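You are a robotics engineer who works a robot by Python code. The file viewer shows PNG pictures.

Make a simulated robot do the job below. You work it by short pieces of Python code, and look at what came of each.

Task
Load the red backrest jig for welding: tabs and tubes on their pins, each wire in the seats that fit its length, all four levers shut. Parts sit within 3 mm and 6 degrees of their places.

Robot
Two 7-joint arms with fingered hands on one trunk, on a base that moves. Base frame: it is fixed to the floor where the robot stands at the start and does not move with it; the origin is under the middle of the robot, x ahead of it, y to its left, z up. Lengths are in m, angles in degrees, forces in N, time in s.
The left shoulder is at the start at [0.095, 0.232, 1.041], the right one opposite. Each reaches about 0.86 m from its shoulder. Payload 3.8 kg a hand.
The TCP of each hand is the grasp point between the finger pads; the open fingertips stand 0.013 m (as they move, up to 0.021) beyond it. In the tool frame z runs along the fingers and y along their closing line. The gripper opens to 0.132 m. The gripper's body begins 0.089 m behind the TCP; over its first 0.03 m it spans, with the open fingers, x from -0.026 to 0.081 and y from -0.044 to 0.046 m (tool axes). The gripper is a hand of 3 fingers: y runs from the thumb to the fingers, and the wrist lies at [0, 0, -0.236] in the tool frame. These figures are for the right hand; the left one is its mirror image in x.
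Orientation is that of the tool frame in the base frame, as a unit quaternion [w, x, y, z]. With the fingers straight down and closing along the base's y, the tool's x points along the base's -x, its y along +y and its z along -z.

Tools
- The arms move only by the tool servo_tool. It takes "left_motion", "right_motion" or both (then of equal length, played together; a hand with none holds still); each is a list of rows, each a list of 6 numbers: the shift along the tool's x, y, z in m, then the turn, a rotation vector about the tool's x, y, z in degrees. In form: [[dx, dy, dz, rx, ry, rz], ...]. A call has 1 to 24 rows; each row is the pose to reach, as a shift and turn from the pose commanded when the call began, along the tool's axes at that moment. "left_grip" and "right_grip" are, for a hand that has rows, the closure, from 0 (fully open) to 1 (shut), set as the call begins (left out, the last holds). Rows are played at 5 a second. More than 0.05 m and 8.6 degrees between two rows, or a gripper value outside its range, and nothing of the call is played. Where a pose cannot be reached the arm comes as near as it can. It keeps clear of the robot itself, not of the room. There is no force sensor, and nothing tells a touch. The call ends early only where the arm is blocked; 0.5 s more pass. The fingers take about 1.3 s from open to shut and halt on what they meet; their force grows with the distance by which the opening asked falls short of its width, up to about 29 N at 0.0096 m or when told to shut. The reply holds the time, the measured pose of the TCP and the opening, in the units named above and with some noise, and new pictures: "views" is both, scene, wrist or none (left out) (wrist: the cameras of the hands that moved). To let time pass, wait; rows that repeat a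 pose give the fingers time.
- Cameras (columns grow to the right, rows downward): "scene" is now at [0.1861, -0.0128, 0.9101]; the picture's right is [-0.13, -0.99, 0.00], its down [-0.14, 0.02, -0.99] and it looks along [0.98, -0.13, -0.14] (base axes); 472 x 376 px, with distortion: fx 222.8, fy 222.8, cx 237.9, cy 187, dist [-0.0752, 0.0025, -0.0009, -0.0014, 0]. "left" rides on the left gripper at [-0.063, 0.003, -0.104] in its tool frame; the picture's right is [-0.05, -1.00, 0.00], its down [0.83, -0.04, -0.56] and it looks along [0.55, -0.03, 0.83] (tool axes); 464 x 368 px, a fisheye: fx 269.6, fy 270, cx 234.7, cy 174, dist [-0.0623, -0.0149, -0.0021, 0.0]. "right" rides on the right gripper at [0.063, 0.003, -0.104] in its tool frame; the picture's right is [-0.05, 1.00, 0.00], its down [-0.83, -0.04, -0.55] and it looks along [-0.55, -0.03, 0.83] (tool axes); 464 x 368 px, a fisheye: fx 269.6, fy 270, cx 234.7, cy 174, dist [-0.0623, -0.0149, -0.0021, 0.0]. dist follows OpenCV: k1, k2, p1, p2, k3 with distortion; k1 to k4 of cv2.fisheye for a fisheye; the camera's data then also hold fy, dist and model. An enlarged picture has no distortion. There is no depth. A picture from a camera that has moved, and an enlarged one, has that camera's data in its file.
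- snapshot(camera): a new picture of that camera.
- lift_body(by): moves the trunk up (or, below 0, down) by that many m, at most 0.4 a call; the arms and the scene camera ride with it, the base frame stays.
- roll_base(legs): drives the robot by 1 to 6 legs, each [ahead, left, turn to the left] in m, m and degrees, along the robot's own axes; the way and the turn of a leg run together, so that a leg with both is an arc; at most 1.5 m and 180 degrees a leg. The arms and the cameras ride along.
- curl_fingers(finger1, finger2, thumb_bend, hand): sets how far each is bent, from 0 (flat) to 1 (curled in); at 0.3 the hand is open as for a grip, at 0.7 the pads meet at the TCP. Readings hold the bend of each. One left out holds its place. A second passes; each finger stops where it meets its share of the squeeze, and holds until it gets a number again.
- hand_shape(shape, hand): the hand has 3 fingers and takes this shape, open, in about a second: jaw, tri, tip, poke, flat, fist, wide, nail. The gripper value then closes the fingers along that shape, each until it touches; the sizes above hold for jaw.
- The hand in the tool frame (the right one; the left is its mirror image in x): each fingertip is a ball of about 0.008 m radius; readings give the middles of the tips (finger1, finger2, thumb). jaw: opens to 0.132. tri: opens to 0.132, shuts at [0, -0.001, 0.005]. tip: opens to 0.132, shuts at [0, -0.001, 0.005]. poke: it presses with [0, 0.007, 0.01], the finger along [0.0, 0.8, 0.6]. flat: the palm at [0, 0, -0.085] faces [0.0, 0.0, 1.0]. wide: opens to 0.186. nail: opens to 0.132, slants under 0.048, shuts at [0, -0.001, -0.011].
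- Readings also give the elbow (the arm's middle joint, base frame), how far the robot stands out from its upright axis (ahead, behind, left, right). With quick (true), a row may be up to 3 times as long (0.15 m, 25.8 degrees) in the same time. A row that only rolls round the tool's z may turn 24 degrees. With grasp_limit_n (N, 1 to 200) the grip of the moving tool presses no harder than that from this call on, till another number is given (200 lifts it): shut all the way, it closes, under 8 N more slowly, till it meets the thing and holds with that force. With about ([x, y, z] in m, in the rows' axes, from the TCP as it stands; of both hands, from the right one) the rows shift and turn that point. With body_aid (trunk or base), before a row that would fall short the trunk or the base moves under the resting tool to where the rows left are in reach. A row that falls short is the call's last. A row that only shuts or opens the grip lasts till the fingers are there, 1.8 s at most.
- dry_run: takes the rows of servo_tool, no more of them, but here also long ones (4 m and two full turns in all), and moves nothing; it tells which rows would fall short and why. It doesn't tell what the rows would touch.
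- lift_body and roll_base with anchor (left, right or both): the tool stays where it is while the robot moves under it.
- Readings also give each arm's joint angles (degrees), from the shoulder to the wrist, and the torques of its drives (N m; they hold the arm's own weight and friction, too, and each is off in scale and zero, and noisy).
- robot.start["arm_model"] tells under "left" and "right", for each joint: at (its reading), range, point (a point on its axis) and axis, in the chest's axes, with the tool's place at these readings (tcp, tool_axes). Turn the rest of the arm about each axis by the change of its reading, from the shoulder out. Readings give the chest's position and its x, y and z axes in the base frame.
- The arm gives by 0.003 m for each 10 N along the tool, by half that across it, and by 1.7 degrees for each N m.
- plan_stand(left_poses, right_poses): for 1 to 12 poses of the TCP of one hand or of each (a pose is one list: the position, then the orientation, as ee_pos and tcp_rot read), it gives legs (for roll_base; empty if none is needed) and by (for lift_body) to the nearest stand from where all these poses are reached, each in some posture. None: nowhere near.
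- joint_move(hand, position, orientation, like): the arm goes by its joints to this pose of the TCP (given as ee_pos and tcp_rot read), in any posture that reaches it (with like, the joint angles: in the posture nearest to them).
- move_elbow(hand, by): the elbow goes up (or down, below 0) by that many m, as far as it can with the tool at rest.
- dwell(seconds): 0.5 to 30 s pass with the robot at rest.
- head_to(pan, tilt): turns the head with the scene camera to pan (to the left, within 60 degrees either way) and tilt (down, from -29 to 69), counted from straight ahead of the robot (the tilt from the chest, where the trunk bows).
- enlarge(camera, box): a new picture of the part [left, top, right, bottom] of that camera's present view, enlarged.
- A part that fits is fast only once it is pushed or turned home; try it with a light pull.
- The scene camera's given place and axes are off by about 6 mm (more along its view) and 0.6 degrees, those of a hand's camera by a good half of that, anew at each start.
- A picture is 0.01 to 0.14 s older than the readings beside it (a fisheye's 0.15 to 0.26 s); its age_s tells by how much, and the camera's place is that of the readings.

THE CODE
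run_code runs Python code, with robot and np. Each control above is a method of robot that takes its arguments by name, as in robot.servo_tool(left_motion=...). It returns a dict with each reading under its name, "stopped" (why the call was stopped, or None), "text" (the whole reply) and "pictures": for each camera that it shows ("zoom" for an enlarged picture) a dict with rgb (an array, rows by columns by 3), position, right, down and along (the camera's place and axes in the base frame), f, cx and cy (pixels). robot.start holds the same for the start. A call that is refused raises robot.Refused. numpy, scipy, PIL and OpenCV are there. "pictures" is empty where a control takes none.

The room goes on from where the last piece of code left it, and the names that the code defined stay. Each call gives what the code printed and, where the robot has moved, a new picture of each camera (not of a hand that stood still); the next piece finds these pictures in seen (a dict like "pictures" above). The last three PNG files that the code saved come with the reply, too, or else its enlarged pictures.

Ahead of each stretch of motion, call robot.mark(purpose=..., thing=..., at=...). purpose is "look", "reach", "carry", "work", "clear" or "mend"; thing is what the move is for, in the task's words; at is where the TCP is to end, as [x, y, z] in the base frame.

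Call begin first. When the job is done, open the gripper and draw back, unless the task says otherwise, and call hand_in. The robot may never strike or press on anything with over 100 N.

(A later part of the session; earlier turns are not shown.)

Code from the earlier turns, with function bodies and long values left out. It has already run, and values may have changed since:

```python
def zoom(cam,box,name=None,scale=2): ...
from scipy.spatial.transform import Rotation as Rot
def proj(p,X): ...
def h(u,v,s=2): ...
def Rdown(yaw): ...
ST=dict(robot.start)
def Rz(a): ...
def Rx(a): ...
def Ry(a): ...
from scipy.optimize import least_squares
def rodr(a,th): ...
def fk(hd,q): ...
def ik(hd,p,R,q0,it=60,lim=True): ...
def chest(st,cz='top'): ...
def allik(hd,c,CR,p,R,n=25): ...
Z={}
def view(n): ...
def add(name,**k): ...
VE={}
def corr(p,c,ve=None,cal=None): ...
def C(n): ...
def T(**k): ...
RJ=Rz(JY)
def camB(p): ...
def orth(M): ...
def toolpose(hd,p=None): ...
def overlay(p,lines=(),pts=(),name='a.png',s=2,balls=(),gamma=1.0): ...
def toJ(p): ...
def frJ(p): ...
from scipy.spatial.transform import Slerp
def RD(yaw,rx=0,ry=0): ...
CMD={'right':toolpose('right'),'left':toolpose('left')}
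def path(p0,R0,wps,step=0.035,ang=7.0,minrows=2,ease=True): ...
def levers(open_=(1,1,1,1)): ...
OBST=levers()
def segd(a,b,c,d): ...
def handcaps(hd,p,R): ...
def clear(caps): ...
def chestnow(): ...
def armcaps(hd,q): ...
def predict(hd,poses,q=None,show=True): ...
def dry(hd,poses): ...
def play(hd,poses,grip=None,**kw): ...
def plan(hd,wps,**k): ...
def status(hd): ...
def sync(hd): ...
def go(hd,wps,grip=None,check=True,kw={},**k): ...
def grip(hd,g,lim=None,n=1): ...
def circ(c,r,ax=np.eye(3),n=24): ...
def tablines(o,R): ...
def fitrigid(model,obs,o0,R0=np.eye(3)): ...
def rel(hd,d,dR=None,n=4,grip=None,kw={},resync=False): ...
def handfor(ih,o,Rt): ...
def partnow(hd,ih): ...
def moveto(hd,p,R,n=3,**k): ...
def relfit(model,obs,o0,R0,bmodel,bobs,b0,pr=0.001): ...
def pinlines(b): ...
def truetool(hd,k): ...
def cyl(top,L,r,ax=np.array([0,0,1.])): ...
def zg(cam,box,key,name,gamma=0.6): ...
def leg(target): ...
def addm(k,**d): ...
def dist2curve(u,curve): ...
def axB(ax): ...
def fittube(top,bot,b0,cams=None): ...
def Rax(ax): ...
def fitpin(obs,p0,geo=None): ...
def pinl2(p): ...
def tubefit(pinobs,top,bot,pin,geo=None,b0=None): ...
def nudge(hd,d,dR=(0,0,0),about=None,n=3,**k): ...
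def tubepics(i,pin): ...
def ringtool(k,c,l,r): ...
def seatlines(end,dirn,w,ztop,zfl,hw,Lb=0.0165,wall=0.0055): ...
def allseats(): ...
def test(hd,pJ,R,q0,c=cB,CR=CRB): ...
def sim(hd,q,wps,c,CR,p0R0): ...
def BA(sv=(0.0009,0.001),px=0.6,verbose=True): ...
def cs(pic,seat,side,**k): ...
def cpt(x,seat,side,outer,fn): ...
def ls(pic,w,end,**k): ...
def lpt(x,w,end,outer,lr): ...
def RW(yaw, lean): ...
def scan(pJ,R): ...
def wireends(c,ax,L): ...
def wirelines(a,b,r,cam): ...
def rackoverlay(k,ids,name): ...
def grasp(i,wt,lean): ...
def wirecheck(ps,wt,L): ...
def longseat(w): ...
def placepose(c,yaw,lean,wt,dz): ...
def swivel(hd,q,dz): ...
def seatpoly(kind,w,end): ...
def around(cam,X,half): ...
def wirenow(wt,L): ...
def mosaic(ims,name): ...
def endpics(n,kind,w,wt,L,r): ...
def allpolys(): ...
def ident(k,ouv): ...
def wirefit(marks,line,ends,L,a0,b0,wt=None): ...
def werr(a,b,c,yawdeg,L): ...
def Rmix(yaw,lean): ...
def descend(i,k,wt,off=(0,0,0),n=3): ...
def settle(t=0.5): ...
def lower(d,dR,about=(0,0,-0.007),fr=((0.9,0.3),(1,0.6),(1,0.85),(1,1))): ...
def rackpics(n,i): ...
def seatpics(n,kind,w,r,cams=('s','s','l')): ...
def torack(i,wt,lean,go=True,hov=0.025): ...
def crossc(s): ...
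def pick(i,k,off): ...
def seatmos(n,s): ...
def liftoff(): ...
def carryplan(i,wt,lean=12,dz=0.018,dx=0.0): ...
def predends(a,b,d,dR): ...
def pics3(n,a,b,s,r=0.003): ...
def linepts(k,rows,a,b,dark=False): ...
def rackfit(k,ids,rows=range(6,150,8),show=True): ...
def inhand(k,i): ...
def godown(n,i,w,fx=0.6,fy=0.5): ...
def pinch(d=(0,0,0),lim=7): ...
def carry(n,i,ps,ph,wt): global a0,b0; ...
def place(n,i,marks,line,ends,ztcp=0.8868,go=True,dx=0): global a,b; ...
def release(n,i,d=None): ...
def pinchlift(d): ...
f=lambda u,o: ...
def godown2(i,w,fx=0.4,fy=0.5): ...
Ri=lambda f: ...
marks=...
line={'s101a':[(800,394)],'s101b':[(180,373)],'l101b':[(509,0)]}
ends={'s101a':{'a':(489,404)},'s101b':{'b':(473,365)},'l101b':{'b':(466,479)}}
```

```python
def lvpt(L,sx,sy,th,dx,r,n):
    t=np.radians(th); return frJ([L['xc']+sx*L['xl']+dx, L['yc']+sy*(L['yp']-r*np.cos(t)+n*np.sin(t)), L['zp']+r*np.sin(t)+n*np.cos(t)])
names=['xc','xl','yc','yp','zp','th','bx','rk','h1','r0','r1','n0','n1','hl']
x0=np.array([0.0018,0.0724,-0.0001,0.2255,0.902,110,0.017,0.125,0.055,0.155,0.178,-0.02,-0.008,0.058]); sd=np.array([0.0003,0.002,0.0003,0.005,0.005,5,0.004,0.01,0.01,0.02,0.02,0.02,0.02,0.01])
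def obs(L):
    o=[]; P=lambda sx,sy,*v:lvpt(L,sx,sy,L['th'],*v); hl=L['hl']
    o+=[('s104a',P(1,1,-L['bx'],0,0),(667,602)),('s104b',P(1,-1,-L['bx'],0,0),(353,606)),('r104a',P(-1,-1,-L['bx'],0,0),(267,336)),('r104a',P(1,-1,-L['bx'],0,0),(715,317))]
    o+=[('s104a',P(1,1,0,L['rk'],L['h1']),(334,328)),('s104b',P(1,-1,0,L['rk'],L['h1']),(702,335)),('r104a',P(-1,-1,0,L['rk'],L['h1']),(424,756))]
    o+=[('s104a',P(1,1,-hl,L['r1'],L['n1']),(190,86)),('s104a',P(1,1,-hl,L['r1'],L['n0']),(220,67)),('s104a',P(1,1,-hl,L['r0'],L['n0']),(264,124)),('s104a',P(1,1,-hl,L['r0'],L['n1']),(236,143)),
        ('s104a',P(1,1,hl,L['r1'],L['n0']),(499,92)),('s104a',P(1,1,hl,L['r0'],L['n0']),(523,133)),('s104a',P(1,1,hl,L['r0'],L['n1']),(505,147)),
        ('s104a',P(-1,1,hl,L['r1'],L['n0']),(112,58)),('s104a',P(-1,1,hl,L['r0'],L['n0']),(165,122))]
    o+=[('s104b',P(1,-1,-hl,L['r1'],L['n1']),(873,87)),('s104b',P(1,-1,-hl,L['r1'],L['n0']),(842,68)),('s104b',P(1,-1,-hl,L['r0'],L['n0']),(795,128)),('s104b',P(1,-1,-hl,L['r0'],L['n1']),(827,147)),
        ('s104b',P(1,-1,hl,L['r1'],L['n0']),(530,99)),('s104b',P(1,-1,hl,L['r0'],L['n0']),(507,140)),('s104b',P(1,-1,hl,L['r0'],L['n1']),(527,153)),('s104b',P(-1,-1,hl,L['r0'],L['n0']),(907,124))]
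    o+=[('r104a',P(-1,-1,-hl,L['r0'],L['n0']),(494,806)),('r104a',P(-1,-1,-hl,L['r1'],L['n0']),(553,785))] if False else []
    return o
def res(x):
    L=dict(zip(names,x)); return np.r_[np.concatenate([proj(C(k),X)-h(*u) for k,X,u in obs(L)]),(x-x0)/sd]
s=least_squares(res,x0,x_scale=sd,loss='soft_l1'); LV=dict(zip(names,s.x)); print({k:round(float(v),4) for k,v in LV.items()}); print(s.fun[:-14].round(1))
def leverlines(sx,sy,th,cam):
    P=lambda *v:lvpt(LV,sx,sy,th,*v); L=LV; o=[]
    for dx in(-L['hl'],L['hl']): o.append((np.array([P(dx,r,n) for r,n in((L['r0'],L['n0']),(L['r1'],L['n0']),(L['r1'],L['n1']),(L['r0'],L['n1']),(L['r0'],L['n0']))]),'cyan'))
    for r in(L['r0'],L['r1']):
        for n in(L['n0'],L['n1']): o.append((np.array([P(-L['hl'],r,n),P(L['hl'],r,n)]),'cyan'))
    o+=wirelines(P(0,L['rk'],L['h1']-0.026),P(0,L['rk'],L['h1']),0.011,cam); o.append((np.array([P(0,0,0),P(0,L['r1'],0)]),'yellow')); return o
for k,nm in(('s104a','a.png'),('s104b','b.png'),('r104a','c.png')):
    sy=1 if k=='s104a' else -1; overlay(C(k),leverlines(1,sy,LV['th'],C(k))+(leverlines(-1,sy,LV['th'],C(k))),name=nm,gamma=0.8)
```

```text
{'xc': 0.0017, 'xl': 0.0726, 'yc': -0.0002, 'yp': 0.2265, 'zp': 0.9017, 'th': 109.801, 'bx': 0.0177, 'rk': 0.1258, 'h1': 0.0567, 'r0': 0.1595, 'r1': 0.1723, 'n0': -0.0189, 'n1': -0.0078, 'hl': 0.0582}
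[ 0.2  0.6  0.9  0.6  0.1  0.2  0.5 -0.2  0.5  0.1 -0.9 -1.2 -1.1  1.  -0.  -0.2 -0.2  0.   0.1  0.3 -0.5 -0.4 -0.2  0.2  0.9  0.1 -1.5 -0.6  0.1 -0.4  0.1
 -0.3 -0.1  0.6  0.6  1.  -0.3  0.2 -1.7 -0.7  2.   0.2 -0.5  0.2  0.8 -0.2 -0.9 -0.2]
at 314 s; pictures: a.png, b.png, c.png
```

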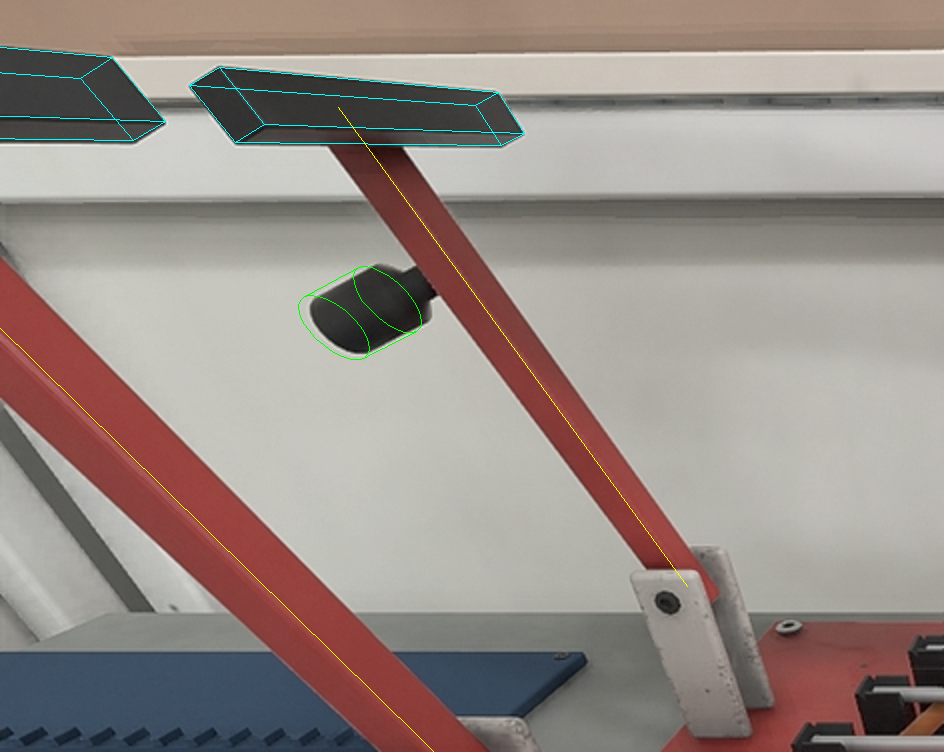

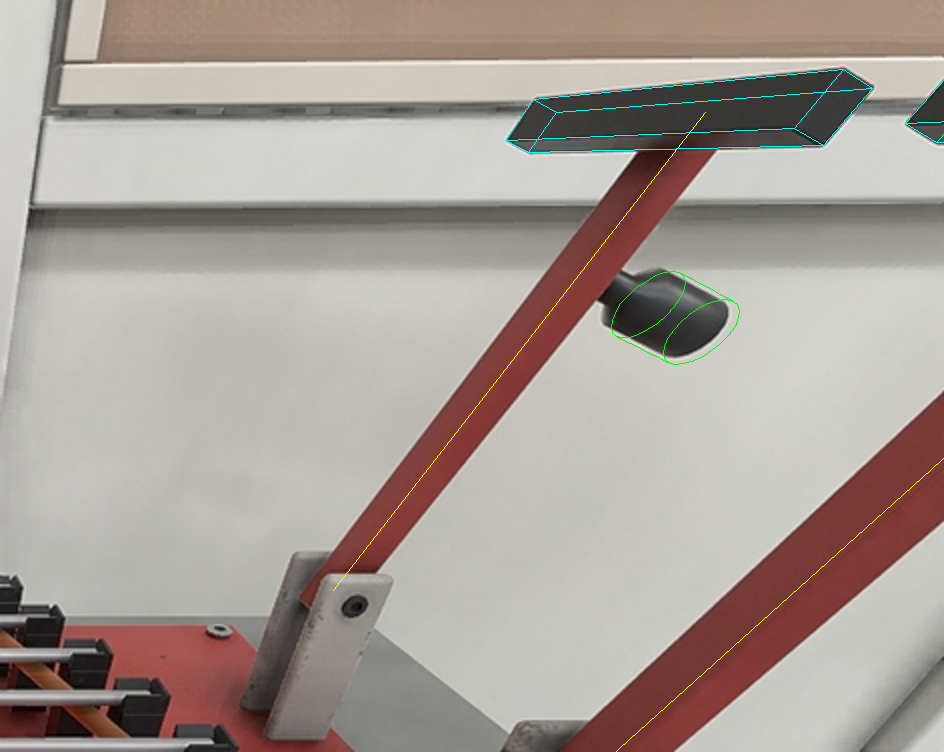

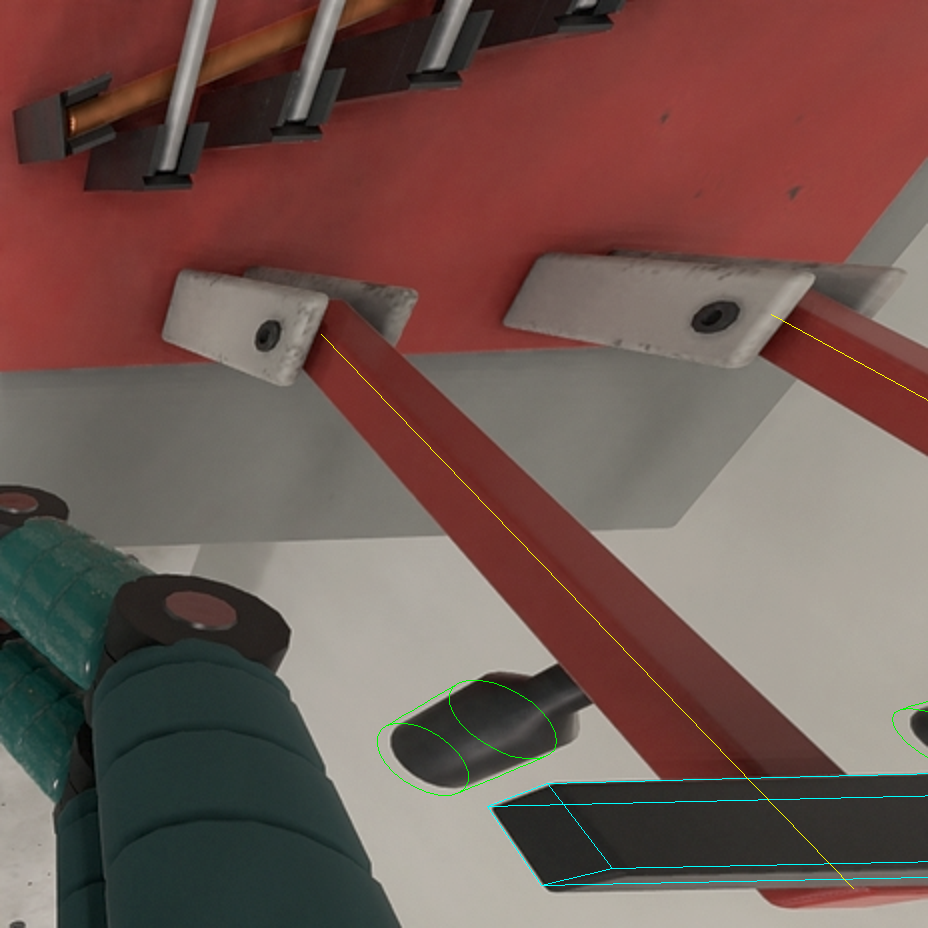

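```python
TH={(sx,sy):LV['th'] for sx in(-1,1) for sy in(-1,1)}
def levercaps(sx,sy,th,knob=True):
    P=lambda *v:lvpt(LV,sx,sy,th,*v); b=P(0,0,0)
    o=[(b-[0,0,0.07],b+[0,0,0.003],0.022),(b,P(0,0.168,0),0.011),(P(-0.055,0.166,-0.013),P(0.055,0.166,-0.013),0.009)]
    if knob: o.append((P(0,LV['rk'],0.01),P(0,LV['rk'],0.045),0.012))
    return o
def setobst(skip=None):
    global OBST; OBST=[c for k,th in TH.items() if k!=skip for c in levercaps(*k,th)]
def knobpose(sx,sy,th,lean,yaw,n=0.040,back=0.0):
    R=RD(yaw,rx=-sy*lean); return lvpt(LV,sx,sy,th,0,LV['rk'],n)-R@np.array([0,-0.0005,0.004+back]),R
def arc(sx,sy,yaw,l0,l1,ths):
    return [knobpose(sx,sy,t,l1+(l0-l1)*t/110,yaw) for t in ths]
setobst()
print('right',toJ(CMD['right'][0]),np.round(ST['right_joint angles']),(RJ.T@CMD['right'][1]).round(2)); status('right')
print(np.round(robot.start['arm_model']['left']['range']),np.round(robot.start['arm_model']['right']['range']))
for l0,l1 in((35,0),(50,-5),(65,-15)):
    for sx in(1,-1):
        p0,R0=CMD['left']; pre=knobpose(sx,1,110,l0,90,back=0.06); setobst()
        wps=[(p0+[0,0,0.07],R0),(frJ([0.05 if sx>0 else 0,0.10,1.08]),RD(90,rx=-l0*0.2)),(frJ([toJ(pre[0])[0],0.27,1.125]),RD(90,rx=-l0*0.7)),(pre[0]+RJ@[0,0.005,0.02],pre[1]),pre]
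        ps=plan('left',wps,step=0.046,ang=8); print(l0,l1,sx,len(ps)); q=predict('left',ps); setobst((sx,1)); q=predict('left',[knobpose(sx,1,110,l0,90)],q); q=predict('left',arc(sx,1,90,l0,l1,np.linspace(110,0,12)),q)
setobst()
```

```text
right [-0.2459 -0.2421  1.0215] [ 97.  81. -72. 138. 106. -85.  62.] [[-0.01  1.   -0.  ]
 [ 1.    0.01 -0.  ]
 [-0.   -0.   -1.  ]]
right J mm [-245.9 -242.1 1021.5] err mm [ 0.  0. -0.] deg [-0. -0. -0.] open 0.0231 q [96.8, 80.9, -71.5, 138.4, 105.5, -85.2, 61.9] elbowJ [-0.407 -0.489  1.278] armclear 0.168 t 314.2
[[ -66.  170.]
 [ -23.  147.]
 [-147.  147.]
 [   2.  144.]
 [-164.  164.]
 [-115.  115.]
 [-172.  172.]] [[ -66.  170.]
 [ -23.  147.]
 [-147.  147.]
 [   2.  144.]
 [-164.  164.]
 [-115.  115.]
 [-172.  172.]]
35 0 1 14
pred err 0.0001 armclear 0.074 handclear 0.017 q [  75.  101.  -70.   82.  139.  -78. -169.] elbowJ [-0.22   0.534  1.264]
pred err 0.0001 armclear 0.177 handclear 0.055 q [  72.   98.  -72.   88.  138.  -68. -168.] elbowJ [-0.209  0.53   1.252]
pred err 0.0001 armclear 0.083 handclear 0.036 q [  93.   59.  -83.   91.   97.  -81. -114.] elbowJ [-0.071  0.358  1.227]
35 0 -1 15
pred err 0.0001 armclear 0.074 handclear 0.017 q [  85.  127.  -85.  116.  143.  -68. -168.] elbowJ [-0.354  0.564  1.303]
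pred err 0.0001 armclear 0.178 handclear 0.056 q [  83.  122.  -89.  121.  139.  -57. -167.] elbowJ [-0.329  0.562  1.298]
pred err 0.0001 armclear 0.113 handclear 0.037 q [ 92.  66. -81. 124.  93. -80. -87.] elbowJ [-0.086  0.395  1.235]
50 -5 1 15
pred err 0.0001 armclear 0.073 handclear 0.025 q [  30.   89.  -15.   73.  139.  -86. -172.] elbowJ [-0.224  0.548  1.18 ]
pred err 0.0001 armclear 0.179 handclear 0.059 q [  29.   86.  -17.   80.  135.  -78. -169.] elbowJ [-0.22   0.545  1.16 ]
pred err 0.0001 armclear 0.037 handclear 0.036 q [  79.   52.  -59.   88.   82. -100. -113.] elbowJ [-0.066  0.343  1.156]
50 -5 -1 15
pred err 0.0002 armclear 0.074 handclear 0.024 q [ 135.  134. -131.  107.  139.  -78. -172.] elbowJ [-0.367  0.581  1.207]
pred err 0.0000 armclear 0.194 handclear 0.060 q [ 137.  132. -140.  113.  138.  -66. -172.] elbowJ [-0.353  0.58   1.21 ]
pred err 0.0000 armclear 0.144 handclear 0.037 q [ 130.   55. -126.  121.  109.  -53.  -92.] elbowJ [-0.108  0.308  1.371]
65 -15 1 15
pred err 0.0001 armclear 0.074 handclear 0.023 q [  25.   72.    7.   63.  130.  -98. -172.] elbowJ [-0.218  0.531  1.091]
pred err 0.0001 armclear 0.159 handclear 0.062 q [  23.   68.    5.   73.  128.  -90. -168.] elbowJ [-0.223  0.525  1.067]
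pred err 0.0001 armclear 0.015 handclear 0.036 q [  80.   44.  -57.   83.   74. -111. -113.] elbowJ [-0.06   0.304  1.142]
65 -15 -1 15
pred err 0.0084 armclear 0.074 handclear 0.023 q [ 158.  147. -144.   97.  137.  -90. -172.] elbowJ [-0.366  0.567  1.118]
pred err 0.0165 armclear 0.218 handclear 0.063 q [ 153.  147. -147.  108.  137.  -77. -172.] elbowJ [-0.381  0.569  1.123]
pred err 0.0165 armclear 0.141 handclear 0.037 q [ 139.   39. -138.  115.  124.  -50.  -98.] elbowJ [-0.13   0.219  1.405]
at 314 s; pictures: none, as the robot has not moved
```

```python
def approach(hd,sx,sy,yaw,l0,mids,back=0.06):
    pre=knobpose(sx,sy,110,l0,yaw,back=back); return plan(hd,mids+[pre],step=0.046,ang=8),pre
for l0,l1 in((35,0),(50,-5),(60,-10)):
    for sx in(1,-1):
        p0,R0=CMD['left']; setobst(); pre=knobpose(sx,1,110,l0,270,back=0.06); X=toJ(pre[0])[0]
        mids=[(p0+[0,0,0.07],RW(100,7)),(frJ([(0.054+X)/2,0.10,1.08]),RD(160,rx=-l0*0.2)),(frJ([X,0.27,1.125]),RD(225,rx=-l0*0.6)),(pre[0]+RJ@[0,0.01,0.03],RD(262,rx=-l0*0.95))]
        ps,pre=approach('left',sx,1,270,l0,mids); print('L',l0,l1,sx,len(ps)); q=predict('left',ps); setobst((sx,1)); q=predict('left',[knobpose(sx,1,110,l0,270)],q); q=predict('left',arc(sx,1,270,l0,l1,np.linspace(110,0,12)),q)
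for l0,l1 in((35,0),(50,-5),(60,-10)):
    for sx in(1,-1):
        p0,R0=CMD['right']; setobst(); pre=knobpose(sx,-1,110,l0,-90,back=0.06); X=toJ(pre[0])[0]
        mids=[(frJ([-0.20,-0.35,1.06]),RD(-90,rx=l0*0.5)),(frJ([(X-0.2)/2,-0.395,1.07]),RD(-90,rx=l0*0.9))]
        ps,pre=approach('right',sx,-1,-90,l0,mids); print('R',l0,l1,sx,len(ps)); q=predict('right',ps); setobst((sx,-1)); q=predict('right',[knobpose(sx,-1,110,l0,-90)],q); q=predict('right',arc(sx,-1,-90,l0,l1,np.linspace(110,0,12)),q)
setobst()
```

```text
L 35 0 1 25
pred err 0.0000 armclear 0.075 handclear 0.017 q [ 87. 101. -84.  82. 141. -76.   9.] elbowJ [-0.219  0.531  1.274]
pred err 0.0001 armclear 0.178 handclear 0.056 q [ 84.  99. -86.  88. 141. -67.  10.] elbowJ [-0.207  0.526  1.264]
pred err 0.0001 armclear 0.100 handclear 0.037 q [101.  59. -94.  90. 103. -74.  65.] elbowJ [-0.073  0.35   1.257]
L 35 0 -1 25
pred err 0.0000 armclear 0.075 handclear 0.017 q [ 91. 126. -90. 115. 141. -69.  13.] elbowJ [-0.353  0.567  1.295]
pred err 0.0001 armclear 0.177 handclear 0.055 q [ 89. 122. -95. 121. 138. -57.  15.] elbowJ [-0.329  0.565  1.292]
pred err 0.0001 armclear 0.120 handclear 0.036 q [ 97.  67. -86. 124.  94. -76.  93.] elbowJ [-0.087  0.391  1.251]
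L 50 -5 1 25
pred err 0.0000 armclear 0.075 handclear 0.025 q [ 77. 101. -85.  74. 161. -78.  -7.] elbowJ [-0.218  0.535  1.259]
pred err 0.0001 armclear 0.188 handclear 0.060 q [ 75.  98. -86.  82. 161. -68.  -7.] elbowJ [-0.208  0.531  1.25 ]
pred err 0.0001 armclear 0.108 handclear 0.037 q [103.  56. -97.  88. 103. -77.  66.] elbowJ [-0.068  0.329  1.262]
L 50 -5 -1 25
pred err 0.0000 armclear 0.075 handclear 0.025 q [ 86. 126. -98. 108. 160. -68.  -9.] elbowJ [-0.352  0.566  1.296]
pred err 0.0001 armclear 0.194 handclear 0.059 q [  85.  122. -101.  115.  159.  -57.   -9.] elbowJ [-0.329  0.565  1.291]
pred err 0.0001 armclear 0.117 handclear 0.036 q [ 95.  63. -84. 121.  94. -83.  94.] elbowJ [-0.077  0.372  1.241]
L 60 -10 1 26
pred err 0.0001 armclear 0.075 handclear 0.024 q [ 45.  95. -50.  67. 164. -83. -10.] elbowJ [-0.218  0.543  1.212]
pred err 0.0001 armclear 0.182 handclear 0.062 q [ 44.  94. -51.  76. 163. -73.  -9.] elbowJ [-0.213  0.541  1.202]
pred err 0.0001 armclear 0.072 handclear 0.037 q [ 91.  52. -77.  86.  90. -94.  69.] elbowJ [-0.06   0.324  1.205]
L 60 -10 -1 26
pred err 0.0000 armclear 0.075 handclear 0.024 q [ 107.  126. -123.  102.  164.  -73.  -16.] elbowJ [-0.349  0.574  1.264]
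pred err 0.0000 armclear 0.204 handclear 0.061 q [ 112.  123. -131.  109.  164.  -61.  -17.] elbowJ [-0.331  0.573  1.26 ]
pred err 0.0001 armclear 0.141 handclear 0.036 q [ 114.   58. -106.  119.  102.  -73.   94.] elbowJ [-0.082  0.327  1.309]
R 35 0 1 11
pred err 0.0300 armclear 0.149 handclear 0.017 q [  97.   42.  -70.   25.  124. -102.   -7.] elbowJ [-0.239 -0.367  1.225]
pred err 0.0143 armclear 0.113 handclear 0.056 q [ 94.  38. -72.  25. 125. -96.  -8.] elbowJ [-0.23  -0.355  1.2  ]
pred err 0.0271 armclear 0.096 handclear 0.037 q [105.  -4. -89.   2. 107. -91.  10.] elbowJ [-0.195 -0.12   1.182]
R 35 0 -1 8
pred err 0.0001 armclear 0.171 handclear 0.017 q [ 89.  72. -71.  75. 132. -89.   6.] elbowJ [-0.369 -0.482  1.235]
pred err 0.0001 armclear 0.177 handclear 0.055 q [ 85.  71. -72.  82. 130. -80.   9.] elbowJ [-0.367 -0.483  1.217]
pred err 0.0001 armclear 0.150 handclear 0.036 q [105.  39. -89.  99.  99. -76.  63.] elbowJ [-0.229 -0.344  1.252]
R 50 -5 1 11
pred err 0.0563 armclear 0.118 handclear 0.025 q [  96.   35.  -63.    2.  127. -112.  -18.] elbowJ [-0.22  -0.337  1.209]
pred err 0.0353 armclear 0.084 handclear 0.060 q [  93.   30.  -63.    2.  127. -107.  -19.] elbowJ [-0.212 -0.319  1.185]
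pred err 0.0353 armclear 0.084 handclear 0.037 q [105.  -6. -88.   2. 101. -92.  12.] elbowJ [-0.198 -0.109  1.182]
R 50 -5 -1 9
pred err 0.0002 armclear 0.170 handclear 0.025 q [ 83.  70. -71.  63. 145. -92.  -5.] elbowJ [-0.364 -0.482  1.208]
pred err 0.0001 armclear 0.194 handclear 0.059 q [ 79.  70. -72.  74. 144. -82.  -2.] elbowJ [-0.368 -0.485  1.194]
pred err 0.0001 armclear 0.144 handclear 0.036 q [110.  36. -95.  97. 101. -75.  64.] elbowJ [-0.223 -0.32   1.273]
R 60 -10 1 12
pred err 0.0688 armclear 0.147 handclear 0.024 q [  91.   46.  -86.   24.  162. -103.  -15.] elbowJ [-0.259 -0.397  1.189]
pred err 0.0459 armclear 0.113 handclear 0.062 q [ 89.  42. -85.  24. 161. -98. -15.] elbowJ [-0.246 -0.38   1.172]
pred err 0.0459 armclear 0.103 handclear 0.037 q [ 115.    9. -116.   42.  125.  -77.   31.] elbowJ [-0.191 -0.177  1.249]
R 60 -10 -1 10
pred err 0.0001 armclear 0.169 handclear 0.024 q [ 79.  67. -71.  54. 153. -97. -11.] elbowJ [-0.354 -0.478  1.186]
pred err 0.0000 armclear 0.204 handclear 0.061 q [ 76.  68. -71.  67. 153. -86.  -9.] elbowJ [-0.364 -0.482  1.176]
pred err 0.0000 armclear 0.141 handclear 0.036 q [114.  32. -99.  96. 102. -76.  66.] elbowJ [-0.217 -0.296  1.287]
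at 314 s; pictures: none, as the robot has not moved
```

```python
c,CR=chestnow()
for hd in('left','right'):
    P_,R_,pts,_=fk(hd,ST[hd+'_joint angles']); print(hd,[toJ(c+CR@p_).round(3) for p_ in (pts[1],pts[3],pts[5])],np.linalg.norm(pts[3]-pts[1]).round(3),np.linalg.norm(pts[5]-pts[3]).round(3))
def knobpose2(sx,sy,th,yaw,tilt,k=1.0,n=0.040,back=0.0):
    """grasp that turns with the lever by the share k; at shut: hand tilted toward the robot by tilt"""
    R=RJ@Rx(-sy*th*k)@Ry(-tilt)@Rdown(yaw); return lvpt(LV,sx,sy,th,0,LV['rk'],n)-R@np.array([0,-0.0005,0.004+back]),R
print(toJ(knobpose2(1,-1,0,0,40)[0]+knobpose2(1,-1,0,0,40)[1]@[0,0,-0.236]))
TH[(-1,-1)]=0
for yaw,tilt,k in((0,40,1),(180,40,1),(0,50,1),(180,50,1),(-90,15,0.35),(-90,20,0.35),(-90,25,0.35),(-45,30,0.6),(-135,30,0.6)):
    setobst(); p0,R0=CMD['right']; pre=knobpose2(1,-1,110,yaw,tilt,k,back=0.06)
    ps=plan('right',[(frJ([-0.15,-0.33,1.06]),Slerp([0,1],Rot.from_matrix([R0,pre[1]]))(0.5).as_matrix()),pre],step=0.046,ang=8); print(yaw,tilt,k,len(ps)); q=predict('right',ps)
    setobst((1,-1)); q=predict('right',[knobpose2(1,-1,110,yaw,tilt,k)],q); q=predict('right',[knobpose2(1,-1,t,yaw,tilt,k) for t in np.linspace(110,0,23)],q)
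TH[(-1,-1)]=LV['th']; setobst()
```

```text
left [array([-0.377,  0.26 ,  1.193]), array([-0.054,  0.269,  1.196]), array([ 0.023, -0.011,  1.121])] 0.324 0.299
right [array([-0.51 , -0.193,  1.194]), array([-0.409, -0.49 ,  1.276]), array([-0.245, -0.24 ,  1.258])] 0.324 0.299
[-0.08   -0.1003  1.1256]
0 40 1 15
pred err 0.0001 armclear 0.222 handclear 0.024 q [ 41.  44. -23.  56. 163. -66. -94.] elbowJ [-0.395 -0.43   0.993]
pred err 0.0001 armclear 0.177 handclear 0.101 q [ 46.  40. -25.  57. 161. -60. -93.] elbowJ [-0.367 -0.414  0.994]
pred err 0.0001 armclear 0.112 handclear 0.006 q [ 107.   37. -101.  100.   53.  -54.   -1.] elbowJ [-0.223 -0.33   1.253]
180 40 1 21
pred err 0.0001 armclear 0.221 handclear 0.024 q [ 41.  44. -24.  56. 164. -66.  85.] elbowJ [-0.395 -0.431  0.995]
pred err 0.0001 armclear 0.176 handclear 0.117 q [ 46.  41. -26.  57. 162. -60.  86.] elbowJ [-0.367 -0.415  0.996]
pred err 0.0001 armclear 0.112 handclear 0.045 q [ 98.  38. -90. 100.  50. -61. 172.] elbowJ [-0.226 -0.348  1.211]
0 50 1 15
pred err 0.0026 armclear 0.201 handclear 0.024 q [ 31.  45. -17.  75. 158. -47. -90.] elbowJ [-0.448 -0.434  0.971]
pred err 0.0001 armclear 0.157 handclear 0.089 q [ 38.  41. -21.  73. 156. -42. -89.] elbowJ [-0.406 -0.419  0.974]
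pred err 0.0819 armclear 0.102 handclear -0.015 q [ 131.   25. -147.  101.  164.   24.  -88.] elbowJ [-0.228 -0.242  1.351]
180 50 1 22
pred err 0.0002 armclear 0.200 handclear 0.024 q [ 31.  48. -21.  75. 164. -46.  87.] elbowJ [-0.448 -0.441  0.98 ]
pred err 0.0001 armclear 0.157 handclear 0.103 q [ 38.  43. -25.  73. 162. -41.  88.] elbowJ [-0.406 -0.426  0.982]
pred err 0.0817 armclear 0.103 handclear 0.026 q [ 130.   25. -147.  101.  164.   24.   91.] elbowJ [-0.228 -0.243  1.351]
-90 15 0.35 9
pred err 0.0002 armclear 0.212 handclear 0.022 q [ 89.  56. -67.  49. 129. -81.  -0.] elbowJ [-0.297 -0.436  1.21 ]
pred err 0.0001 armclear 0.280 handclear 0.140 q [ 86.  53. -68.  52. 127. -75.   1.] elbowJ [-0.286 -0.427  1.187]
pred err 0.0001 armclear 0.175 handclear 0.067 q [106.  29. -92.  74.  92. -66.  51.] elbowJ [-0.206 -0.294  1.24 ]
-90 20 0.35 9
pred err 0.0001 armclear 0.209 handclear 0.023 q [ 86.  62. -66.  61. 129. -72.   3.] elbowJ [-0.325 -0.459  1.208]
pred err 0.0001 armclear 0.279 handclear 0.138 q [ 84.  57. -67.  61. 127. -66.   4.] elbowJ [-0.307 -0.445  1.186]
pred err 0.0001 armclear 0.163 handclear 0.065 q [106.  32. -94.  80.  86. -62.  58.] elbowJ [-0.211 -0.306  1.245]
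-90 25 0.35 9
pred err 0.0001 armclear 0.205 handclear 0.024 q [ 83.  67. -66.  71. 128. -63.   6.] elbowJ [-0.351 -0.475  1.207]
pred err 0.0001 armclear 0.273 handclear 0.136 q [ 82.  61. -67.  69. 126. -58.   7.] elbowJ [-0.325 -0.46   1.186]
pred err 0.0001 armclear 0.151 handclear 0.063 q [106.  34. -95.  86.  79. -59.  65.] elbowJ [-0.215 -0.316  1.247]
-45 30 0.6 11
pred err 0.0002 armclear 0.230 handclear 0.024 q [ 70.  65. -62.  61. 158. -64. -55.] elbowJ [-0.365 -0.481  1.151]
pred err 0.0001 armclear 0.252 handclear 0.133 q [ 71.  59. -63.  61. 156. -58. -54.] elbowJ [-0.339 -0.464  1.137]
pred err 0.0001 armclear 0.138 handclear 0.056 q [ 121.   31. -117.   91.   82.  -40.   33.] elbowJ [-0.22  -0.278  1.315]
-135 30 0.6 13
pred err 0.0000 armclear 0.230 handclear 0.024 q [ 73.  66. -68.  61. 163. -63.  32.] elbowJ [-0.364 -0.481  1.161]
pred err 0.0001 armclear 0.252 handclear 0.133 q [ 74.  60. -69.  61. 161. -57.  33.] elbowJ [-0.337 -0.465  1.148]
pred err 0.0001 armclear 0.138 handclear 0.061 q [ 130.   24. -132.   91.   93.  -27.  124.] elbowJ [-0.226 -0.229  1.351]
at 314 s; pictures: none, as the robot has not moved
```

```python
def kp(sx,sy,th,yaw0,yaw1,l0,l1,tilt=0,n=0.039,back=0.0):
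    f=min(max(th/110,0),1); R=RJ@Rx(-sy*(l1+(l0-l1)*f))@Ry(-tilt)@Rdown(yaw1+(yaw0-yaw1)*f)
    return lvpt(LV,sx,sy,th,0,LV['rk'],n)-R@np.array([0,-0.0005,0.004+back]),R
KP=lambda th,**k:kp(1,1,th,97,90,36,0,**k)
p0,R0=CMD['left']; setobst(); pre=KP(LV['th'],back=0.045); X=toJ(pre[0])[0]
rise=[(p0+[0,0,0.015],R0),(p0+[0,0,0.045],R0)]
wps=[(p0+RJ@[0.002,0.008,0.09],RD(91,rx=-3,ry=-5)),(frJ([0.066,0.11,1.085]),RD(93,rx=-12)),(frJ([X,0.26,1.122]),RD(96,rx=-27)),(frJ([X,0.345,1.09]),pre[1]),pre]
ps=path(*rise[-1],wps,step=0.044,ang=8); print(len(ps)); q=predict('left',rise+ps); dry('left',rise+ps)
for p,R in ps[3:]: print(toJ(p).round(3),round(clear(handcaps('left',p,R)),3))
setobst((1,1)); q=predict('left',[KP(LV['th'])],q); q=predict('left',[KP(t) for t in np.linspace(110,0,20)],q); setobst()
```

```text
13
pred err 0.0001 armclear 0.070 handclear 0.007 q [  73.  101.  -70.   84.  140.  -75. -162.] elbowJ [-0.218  0.534  1.26 ]
15 rows: every row is in reach
[0.063 0.067 1.058] 0.117
[0.065 0.101 1.081] 0.104
[0.068 0.136 1.095] 0.086
[0.07  0.175 1.108] 0.056
[0.072 0.216 1.118] 0.033
[0.074 0.256 1.122] 0.024
[0.074 0.303 1.115] 0.023
[0.074 0.341 1.097] 0.032
[0.074 0.342 1.067] 0.019
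[0.074 0.334 1.047] 0.007
pred err 0.0000 armclear 0.178 handclear 0.055 q [  71.   98.  -71.   88.  139.  -68. -161.] elbowJ [-0.209  0.531  1.25 ]
pred err 0.0000 armclear 0.081 handclear 0.036 q [  93.   59.  -82.   91.   96.  -81. -113.] elbowJ [-0.071  0.359  1.224]
at 314 s; pictures: scene
```

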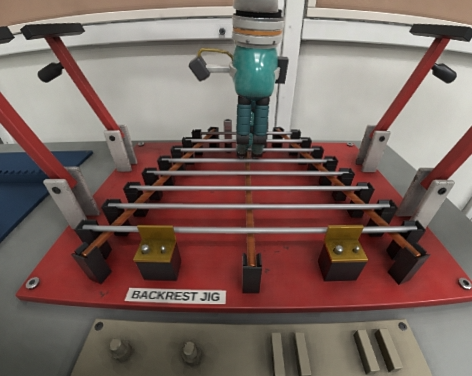

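```python
robot.mark(purpose='clear',thing='cross wire',at=list(rise[-1][0])); play('left',rise)
robot.mark(purpose='reach',thing='far left lever',at=list(KP(LV['th'])[0])); play('left',ps,grip=0.66); settle()
def knobpics(n,hd,sx,sy,th):
    X=lvpt(LV,sx,sy,th,0,LV['rk'],0.039); k=hd[0]+'%da'%n; Z[k]=around(hd,X,85); p,R=truetool(hd,k)
    bl=[(p+R@np.array(t),r) for t,r in zip(ST[hd+'_fingertips'],(.008,.008,.009))]
    overlay(C(k),leverlines(sx,sy,th,C(k)),balls=bl,name='a.png',gamma=0.7); print('knob in tool',(R.T@(X-p)*1e3).round(1))
    k='s%da'%n; VE['s%d'%n]=VE['s101'].copy()
    try:
        Z[k]=around('scene',X,55); overlay(C(k),leverlines(sx,sy,th,C(k)),balls=bl,name='b.png',gamma=0.7)
    except Exception as ex: print('no scene view')
knobpics(105,'left',1,1,LV['th'])
```

```text
["left joints allow a turn about the tool's z of: [70.0, -270.0]"]
left J mm [ 54.3  -2.9 934. ] err mm [-2.4 -1.6  1.4] deg [ 0.09  0.05 -0.22] open 0.0162 q [97.7, 44.2, -85.8, 89.0, 88.0, -79.6, -97.5] elbowJ [-0.055  0.276  1.221] armclear 0.084 t 315.1
["left joints allow a turn about the tool's z of: [10.0, -340.0]"]
left J mm [  71.1  335.4 1046.4] err mm [-2.7  1.1 -0.2] deg [ 0.11  0.01 -0.29] open 0.0459 q [74.7, 100.2, -72.1, 83.5, 140.4, -75.0, -162.8] elbowJ [-0.219  0.535  1.262] armclear 0.193 t 318.1
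knob in tool [ 1.4 -3.  49.9]
at 319 s; pictures: scene, left, a.png, b.png
```

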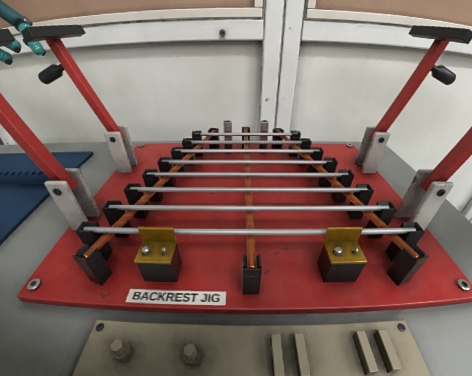

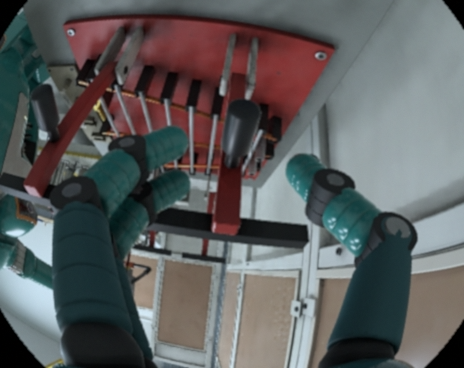

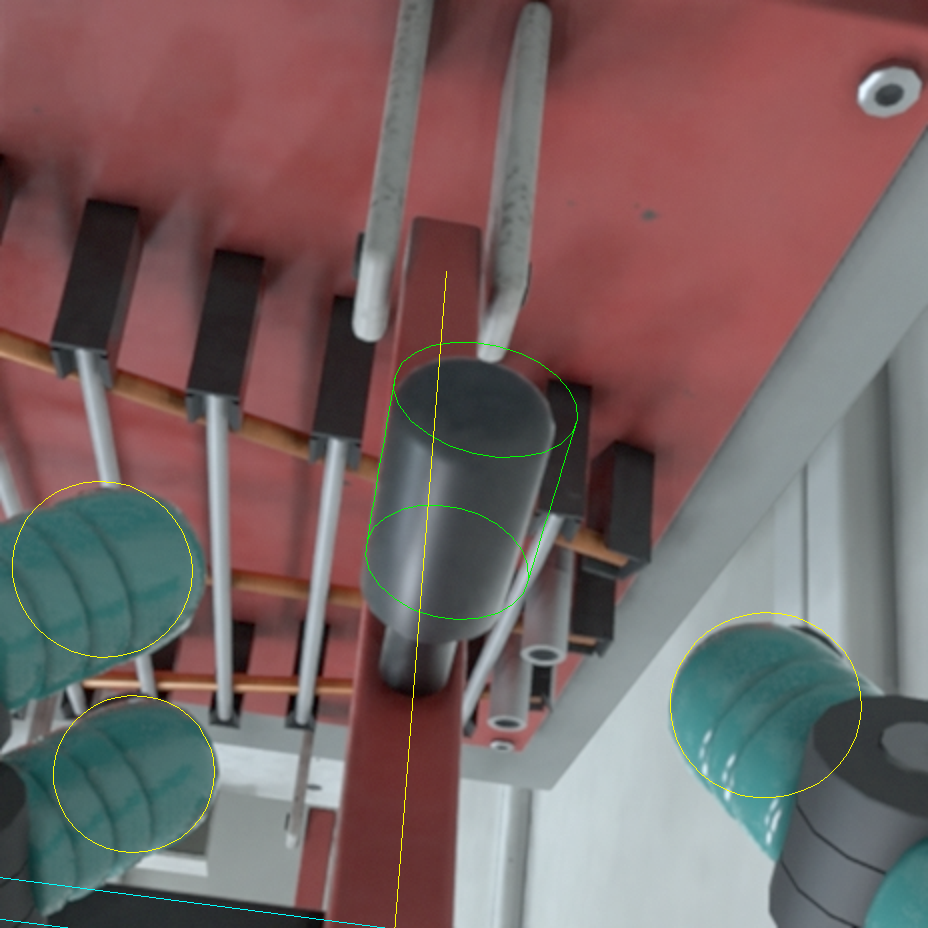

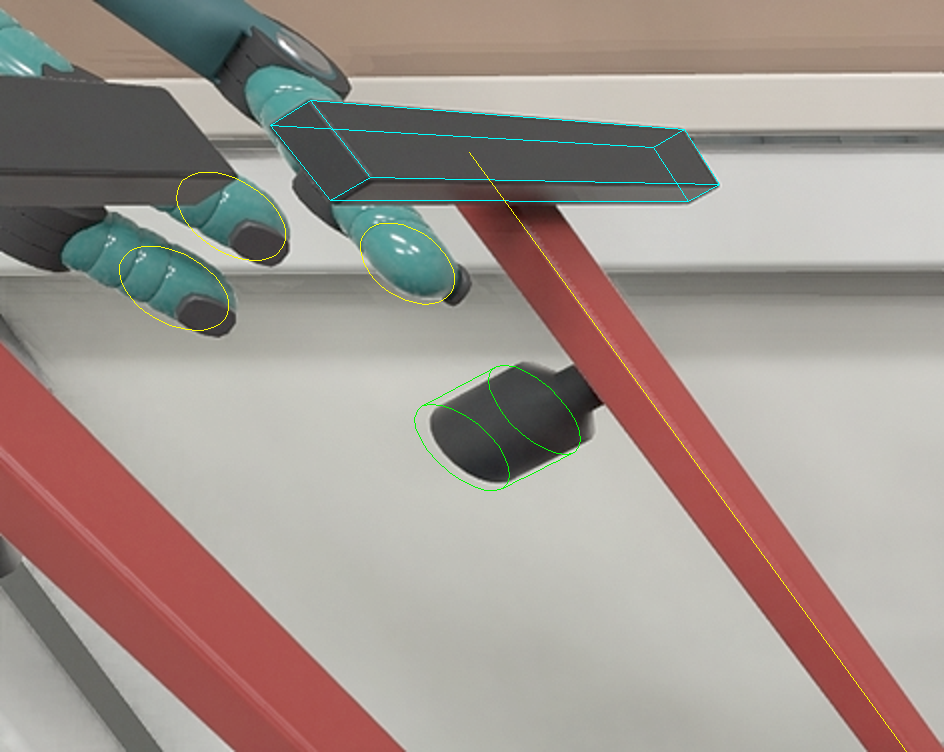

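```python
OFF=RJ@np.array([0.0015,0,0])
g=KP(LV['th'],n=0.038); ps=plan('left',[(g[0]+OFF,g[1])],step=0.02,ang=8); play('left',ps)
grip('left',1.0,lim=18,n=2); settle(); knobpics(106,'left',1,1,LV['th'])
```

```text
["left joints allow a turn about the tool's z of: [10.0, -340.0]"]
left J mm [  75.5  309.4 1011. ] err mm [0.2 2.4 0.5] deg [ 0.25  0.01 -0.22] open 0.0459 q [71.9, 97.3, -72.5, 86.5, 138.9, -68.6, -161.5] elbowJ [-0.207  0.53   1.249] armclear 0.149 t 319.7
open 0.0177 [[-0.0127, 0.0151, 0.005], [0.0118, 0.0175, 0.0047], [0.0003, -0.0132, 0.0031]] None
knob in tool [0.2 1.4 5.6]
at 322 s; pictures: scene, left, a.png, b.png
```

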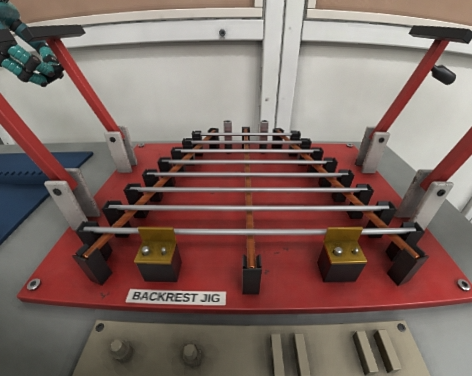

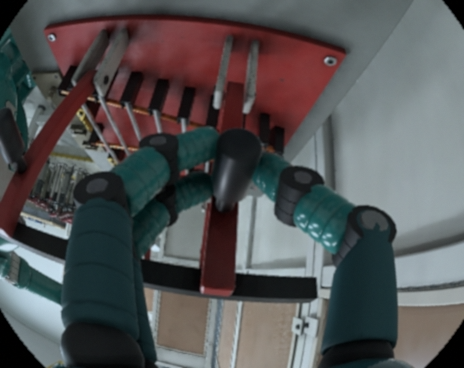

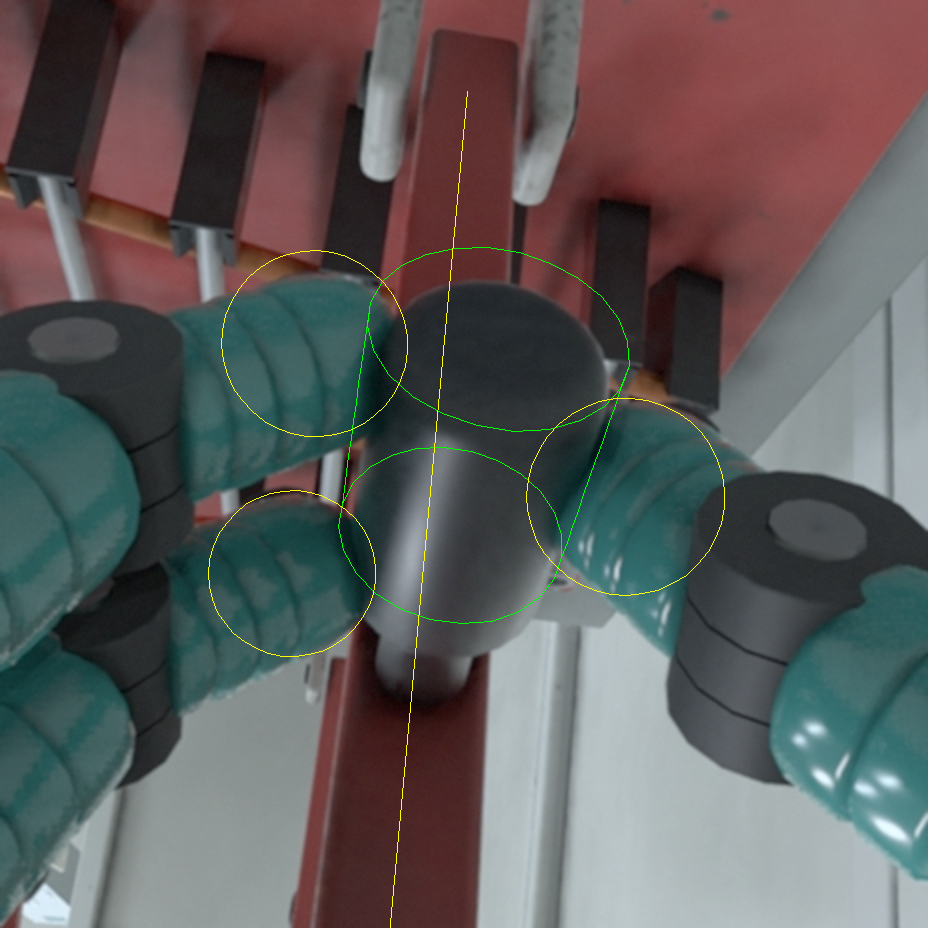

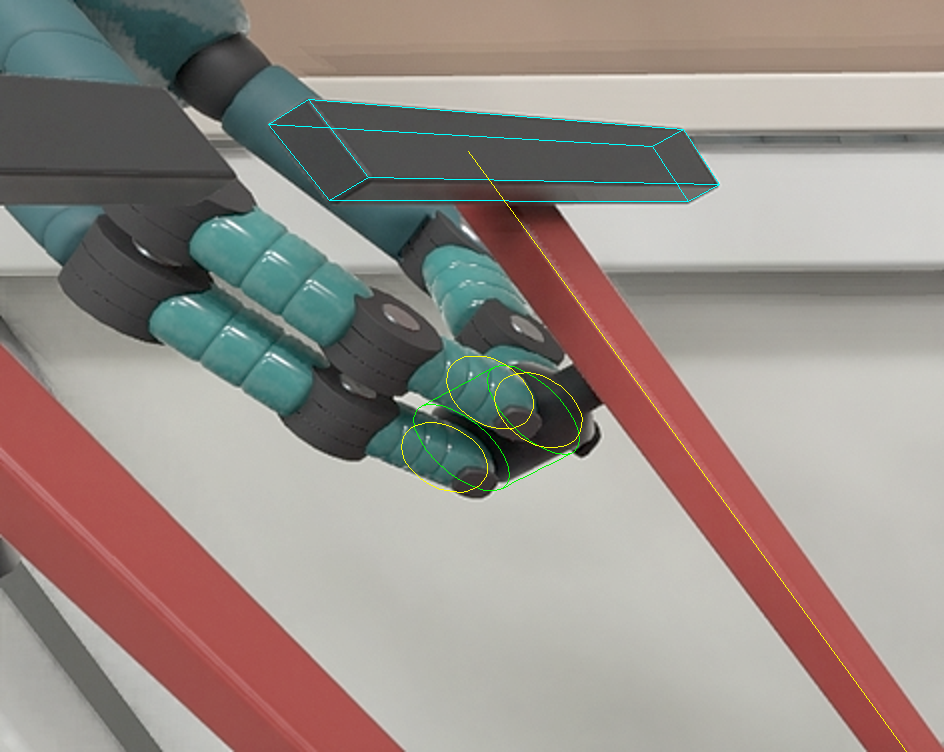

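```python
def swing(hd,KP,ths,off,n=0.038):
    ps=[(KP(t,n=n)[0]+off,KP(t,n=n)[1]) for t in ths]; return play(hd,ps)
robot.mark(purpose='work',thing='far left lever',at=list(KP(0,n=0.038)[0]))
swing('left',KP,[107,101,93,85,77,69,62,58],OFF*0.7); settle(); knobpics(107,'left',1,1,58)
```

```text
["left joints allow a turn about the tool's z of: [40.0, -310.0]"]
left J mm [  75.8  194.6 1034.3] err mm [0.9 1.5 2. ] deg [-0.1  -0.16 -0.01] open 0.0165 q [88.6, 84.0, -73.4, 96.3, 114.3, -74.7, -129.7] elbowJ [-0.144  0.476  1.256] armclear 0.129 t 324.3
knob in tool [-0.3  1.4  5.4]
at 325 s; pictures: scene, left, a.png, b.png
```

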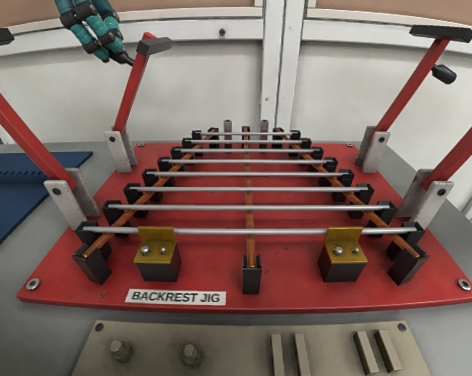

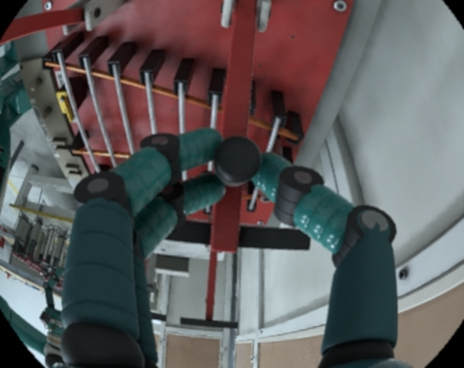

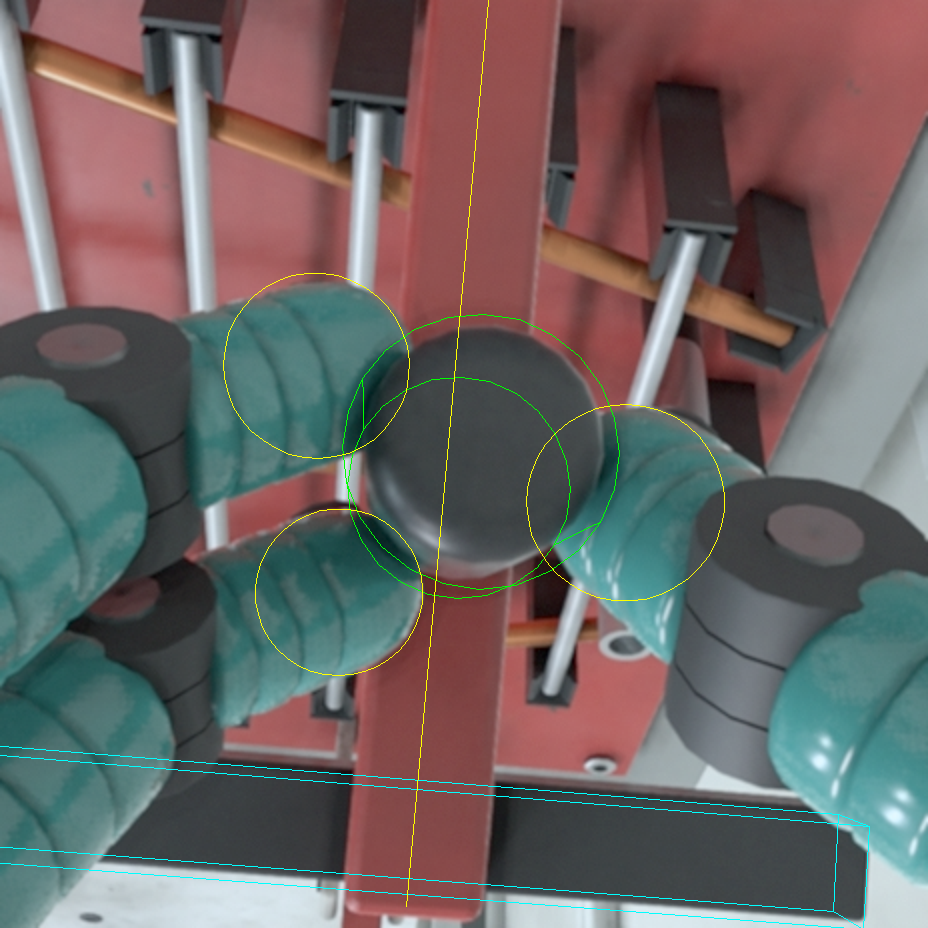

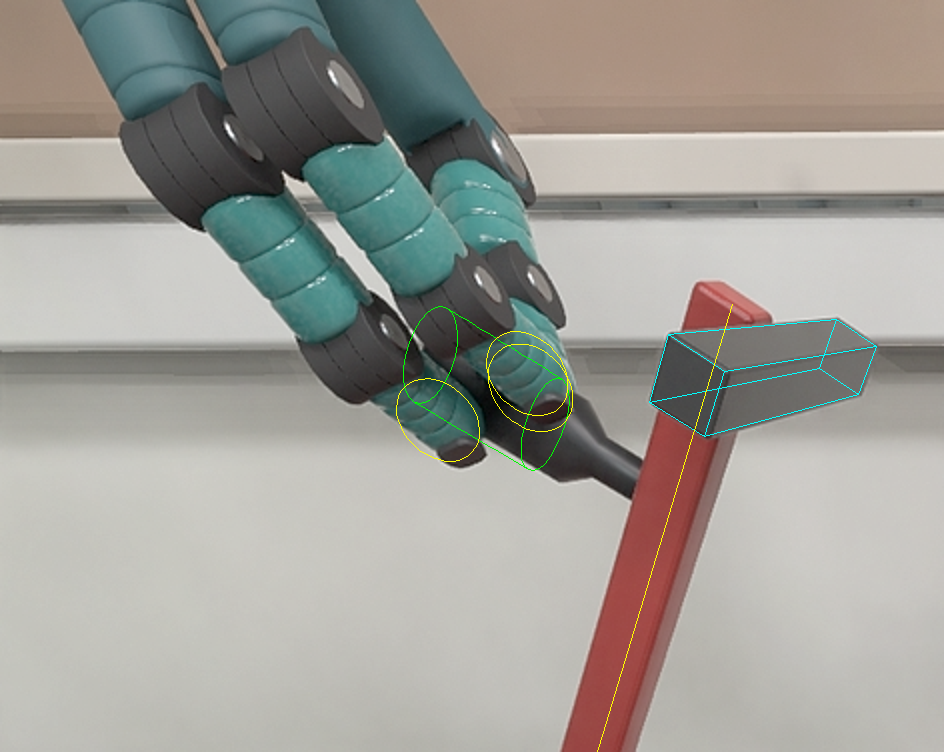

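```python
swing('left',KP,[54,47,39,31,23,16,10,5,2,1],OFF*0.5); settle(); knobpics(108,'left',1,1,0)
Z['s108b']=around('scene',lvpt(LV,1,1,0,-0.03,0.166,-0.015),30); overlay(C('s108b'),leverlines(1,1,0,C('s108b')),name='c.png',gamma=0.6)
```

```text
["left joints allow a turn about the tool's z of: [50.0, -290.0]"]
left J mm [ 75.7  99.5 948.3] err mm [ 1.1 -1.8  2.3] deg [-0.16 -0.22 -0.16] open 0.0154 q [93.9, 59.9, -83.1, 90.7, 97.2, -79.9, -113.9] elbowJ [-0.07   0.359  1.23 ] armclear 0.083 t 326.9
knob in tool [-1.2  1.4  7. ]
at 327 s; pictures: scene, left, a.png, b.png, c.png
```

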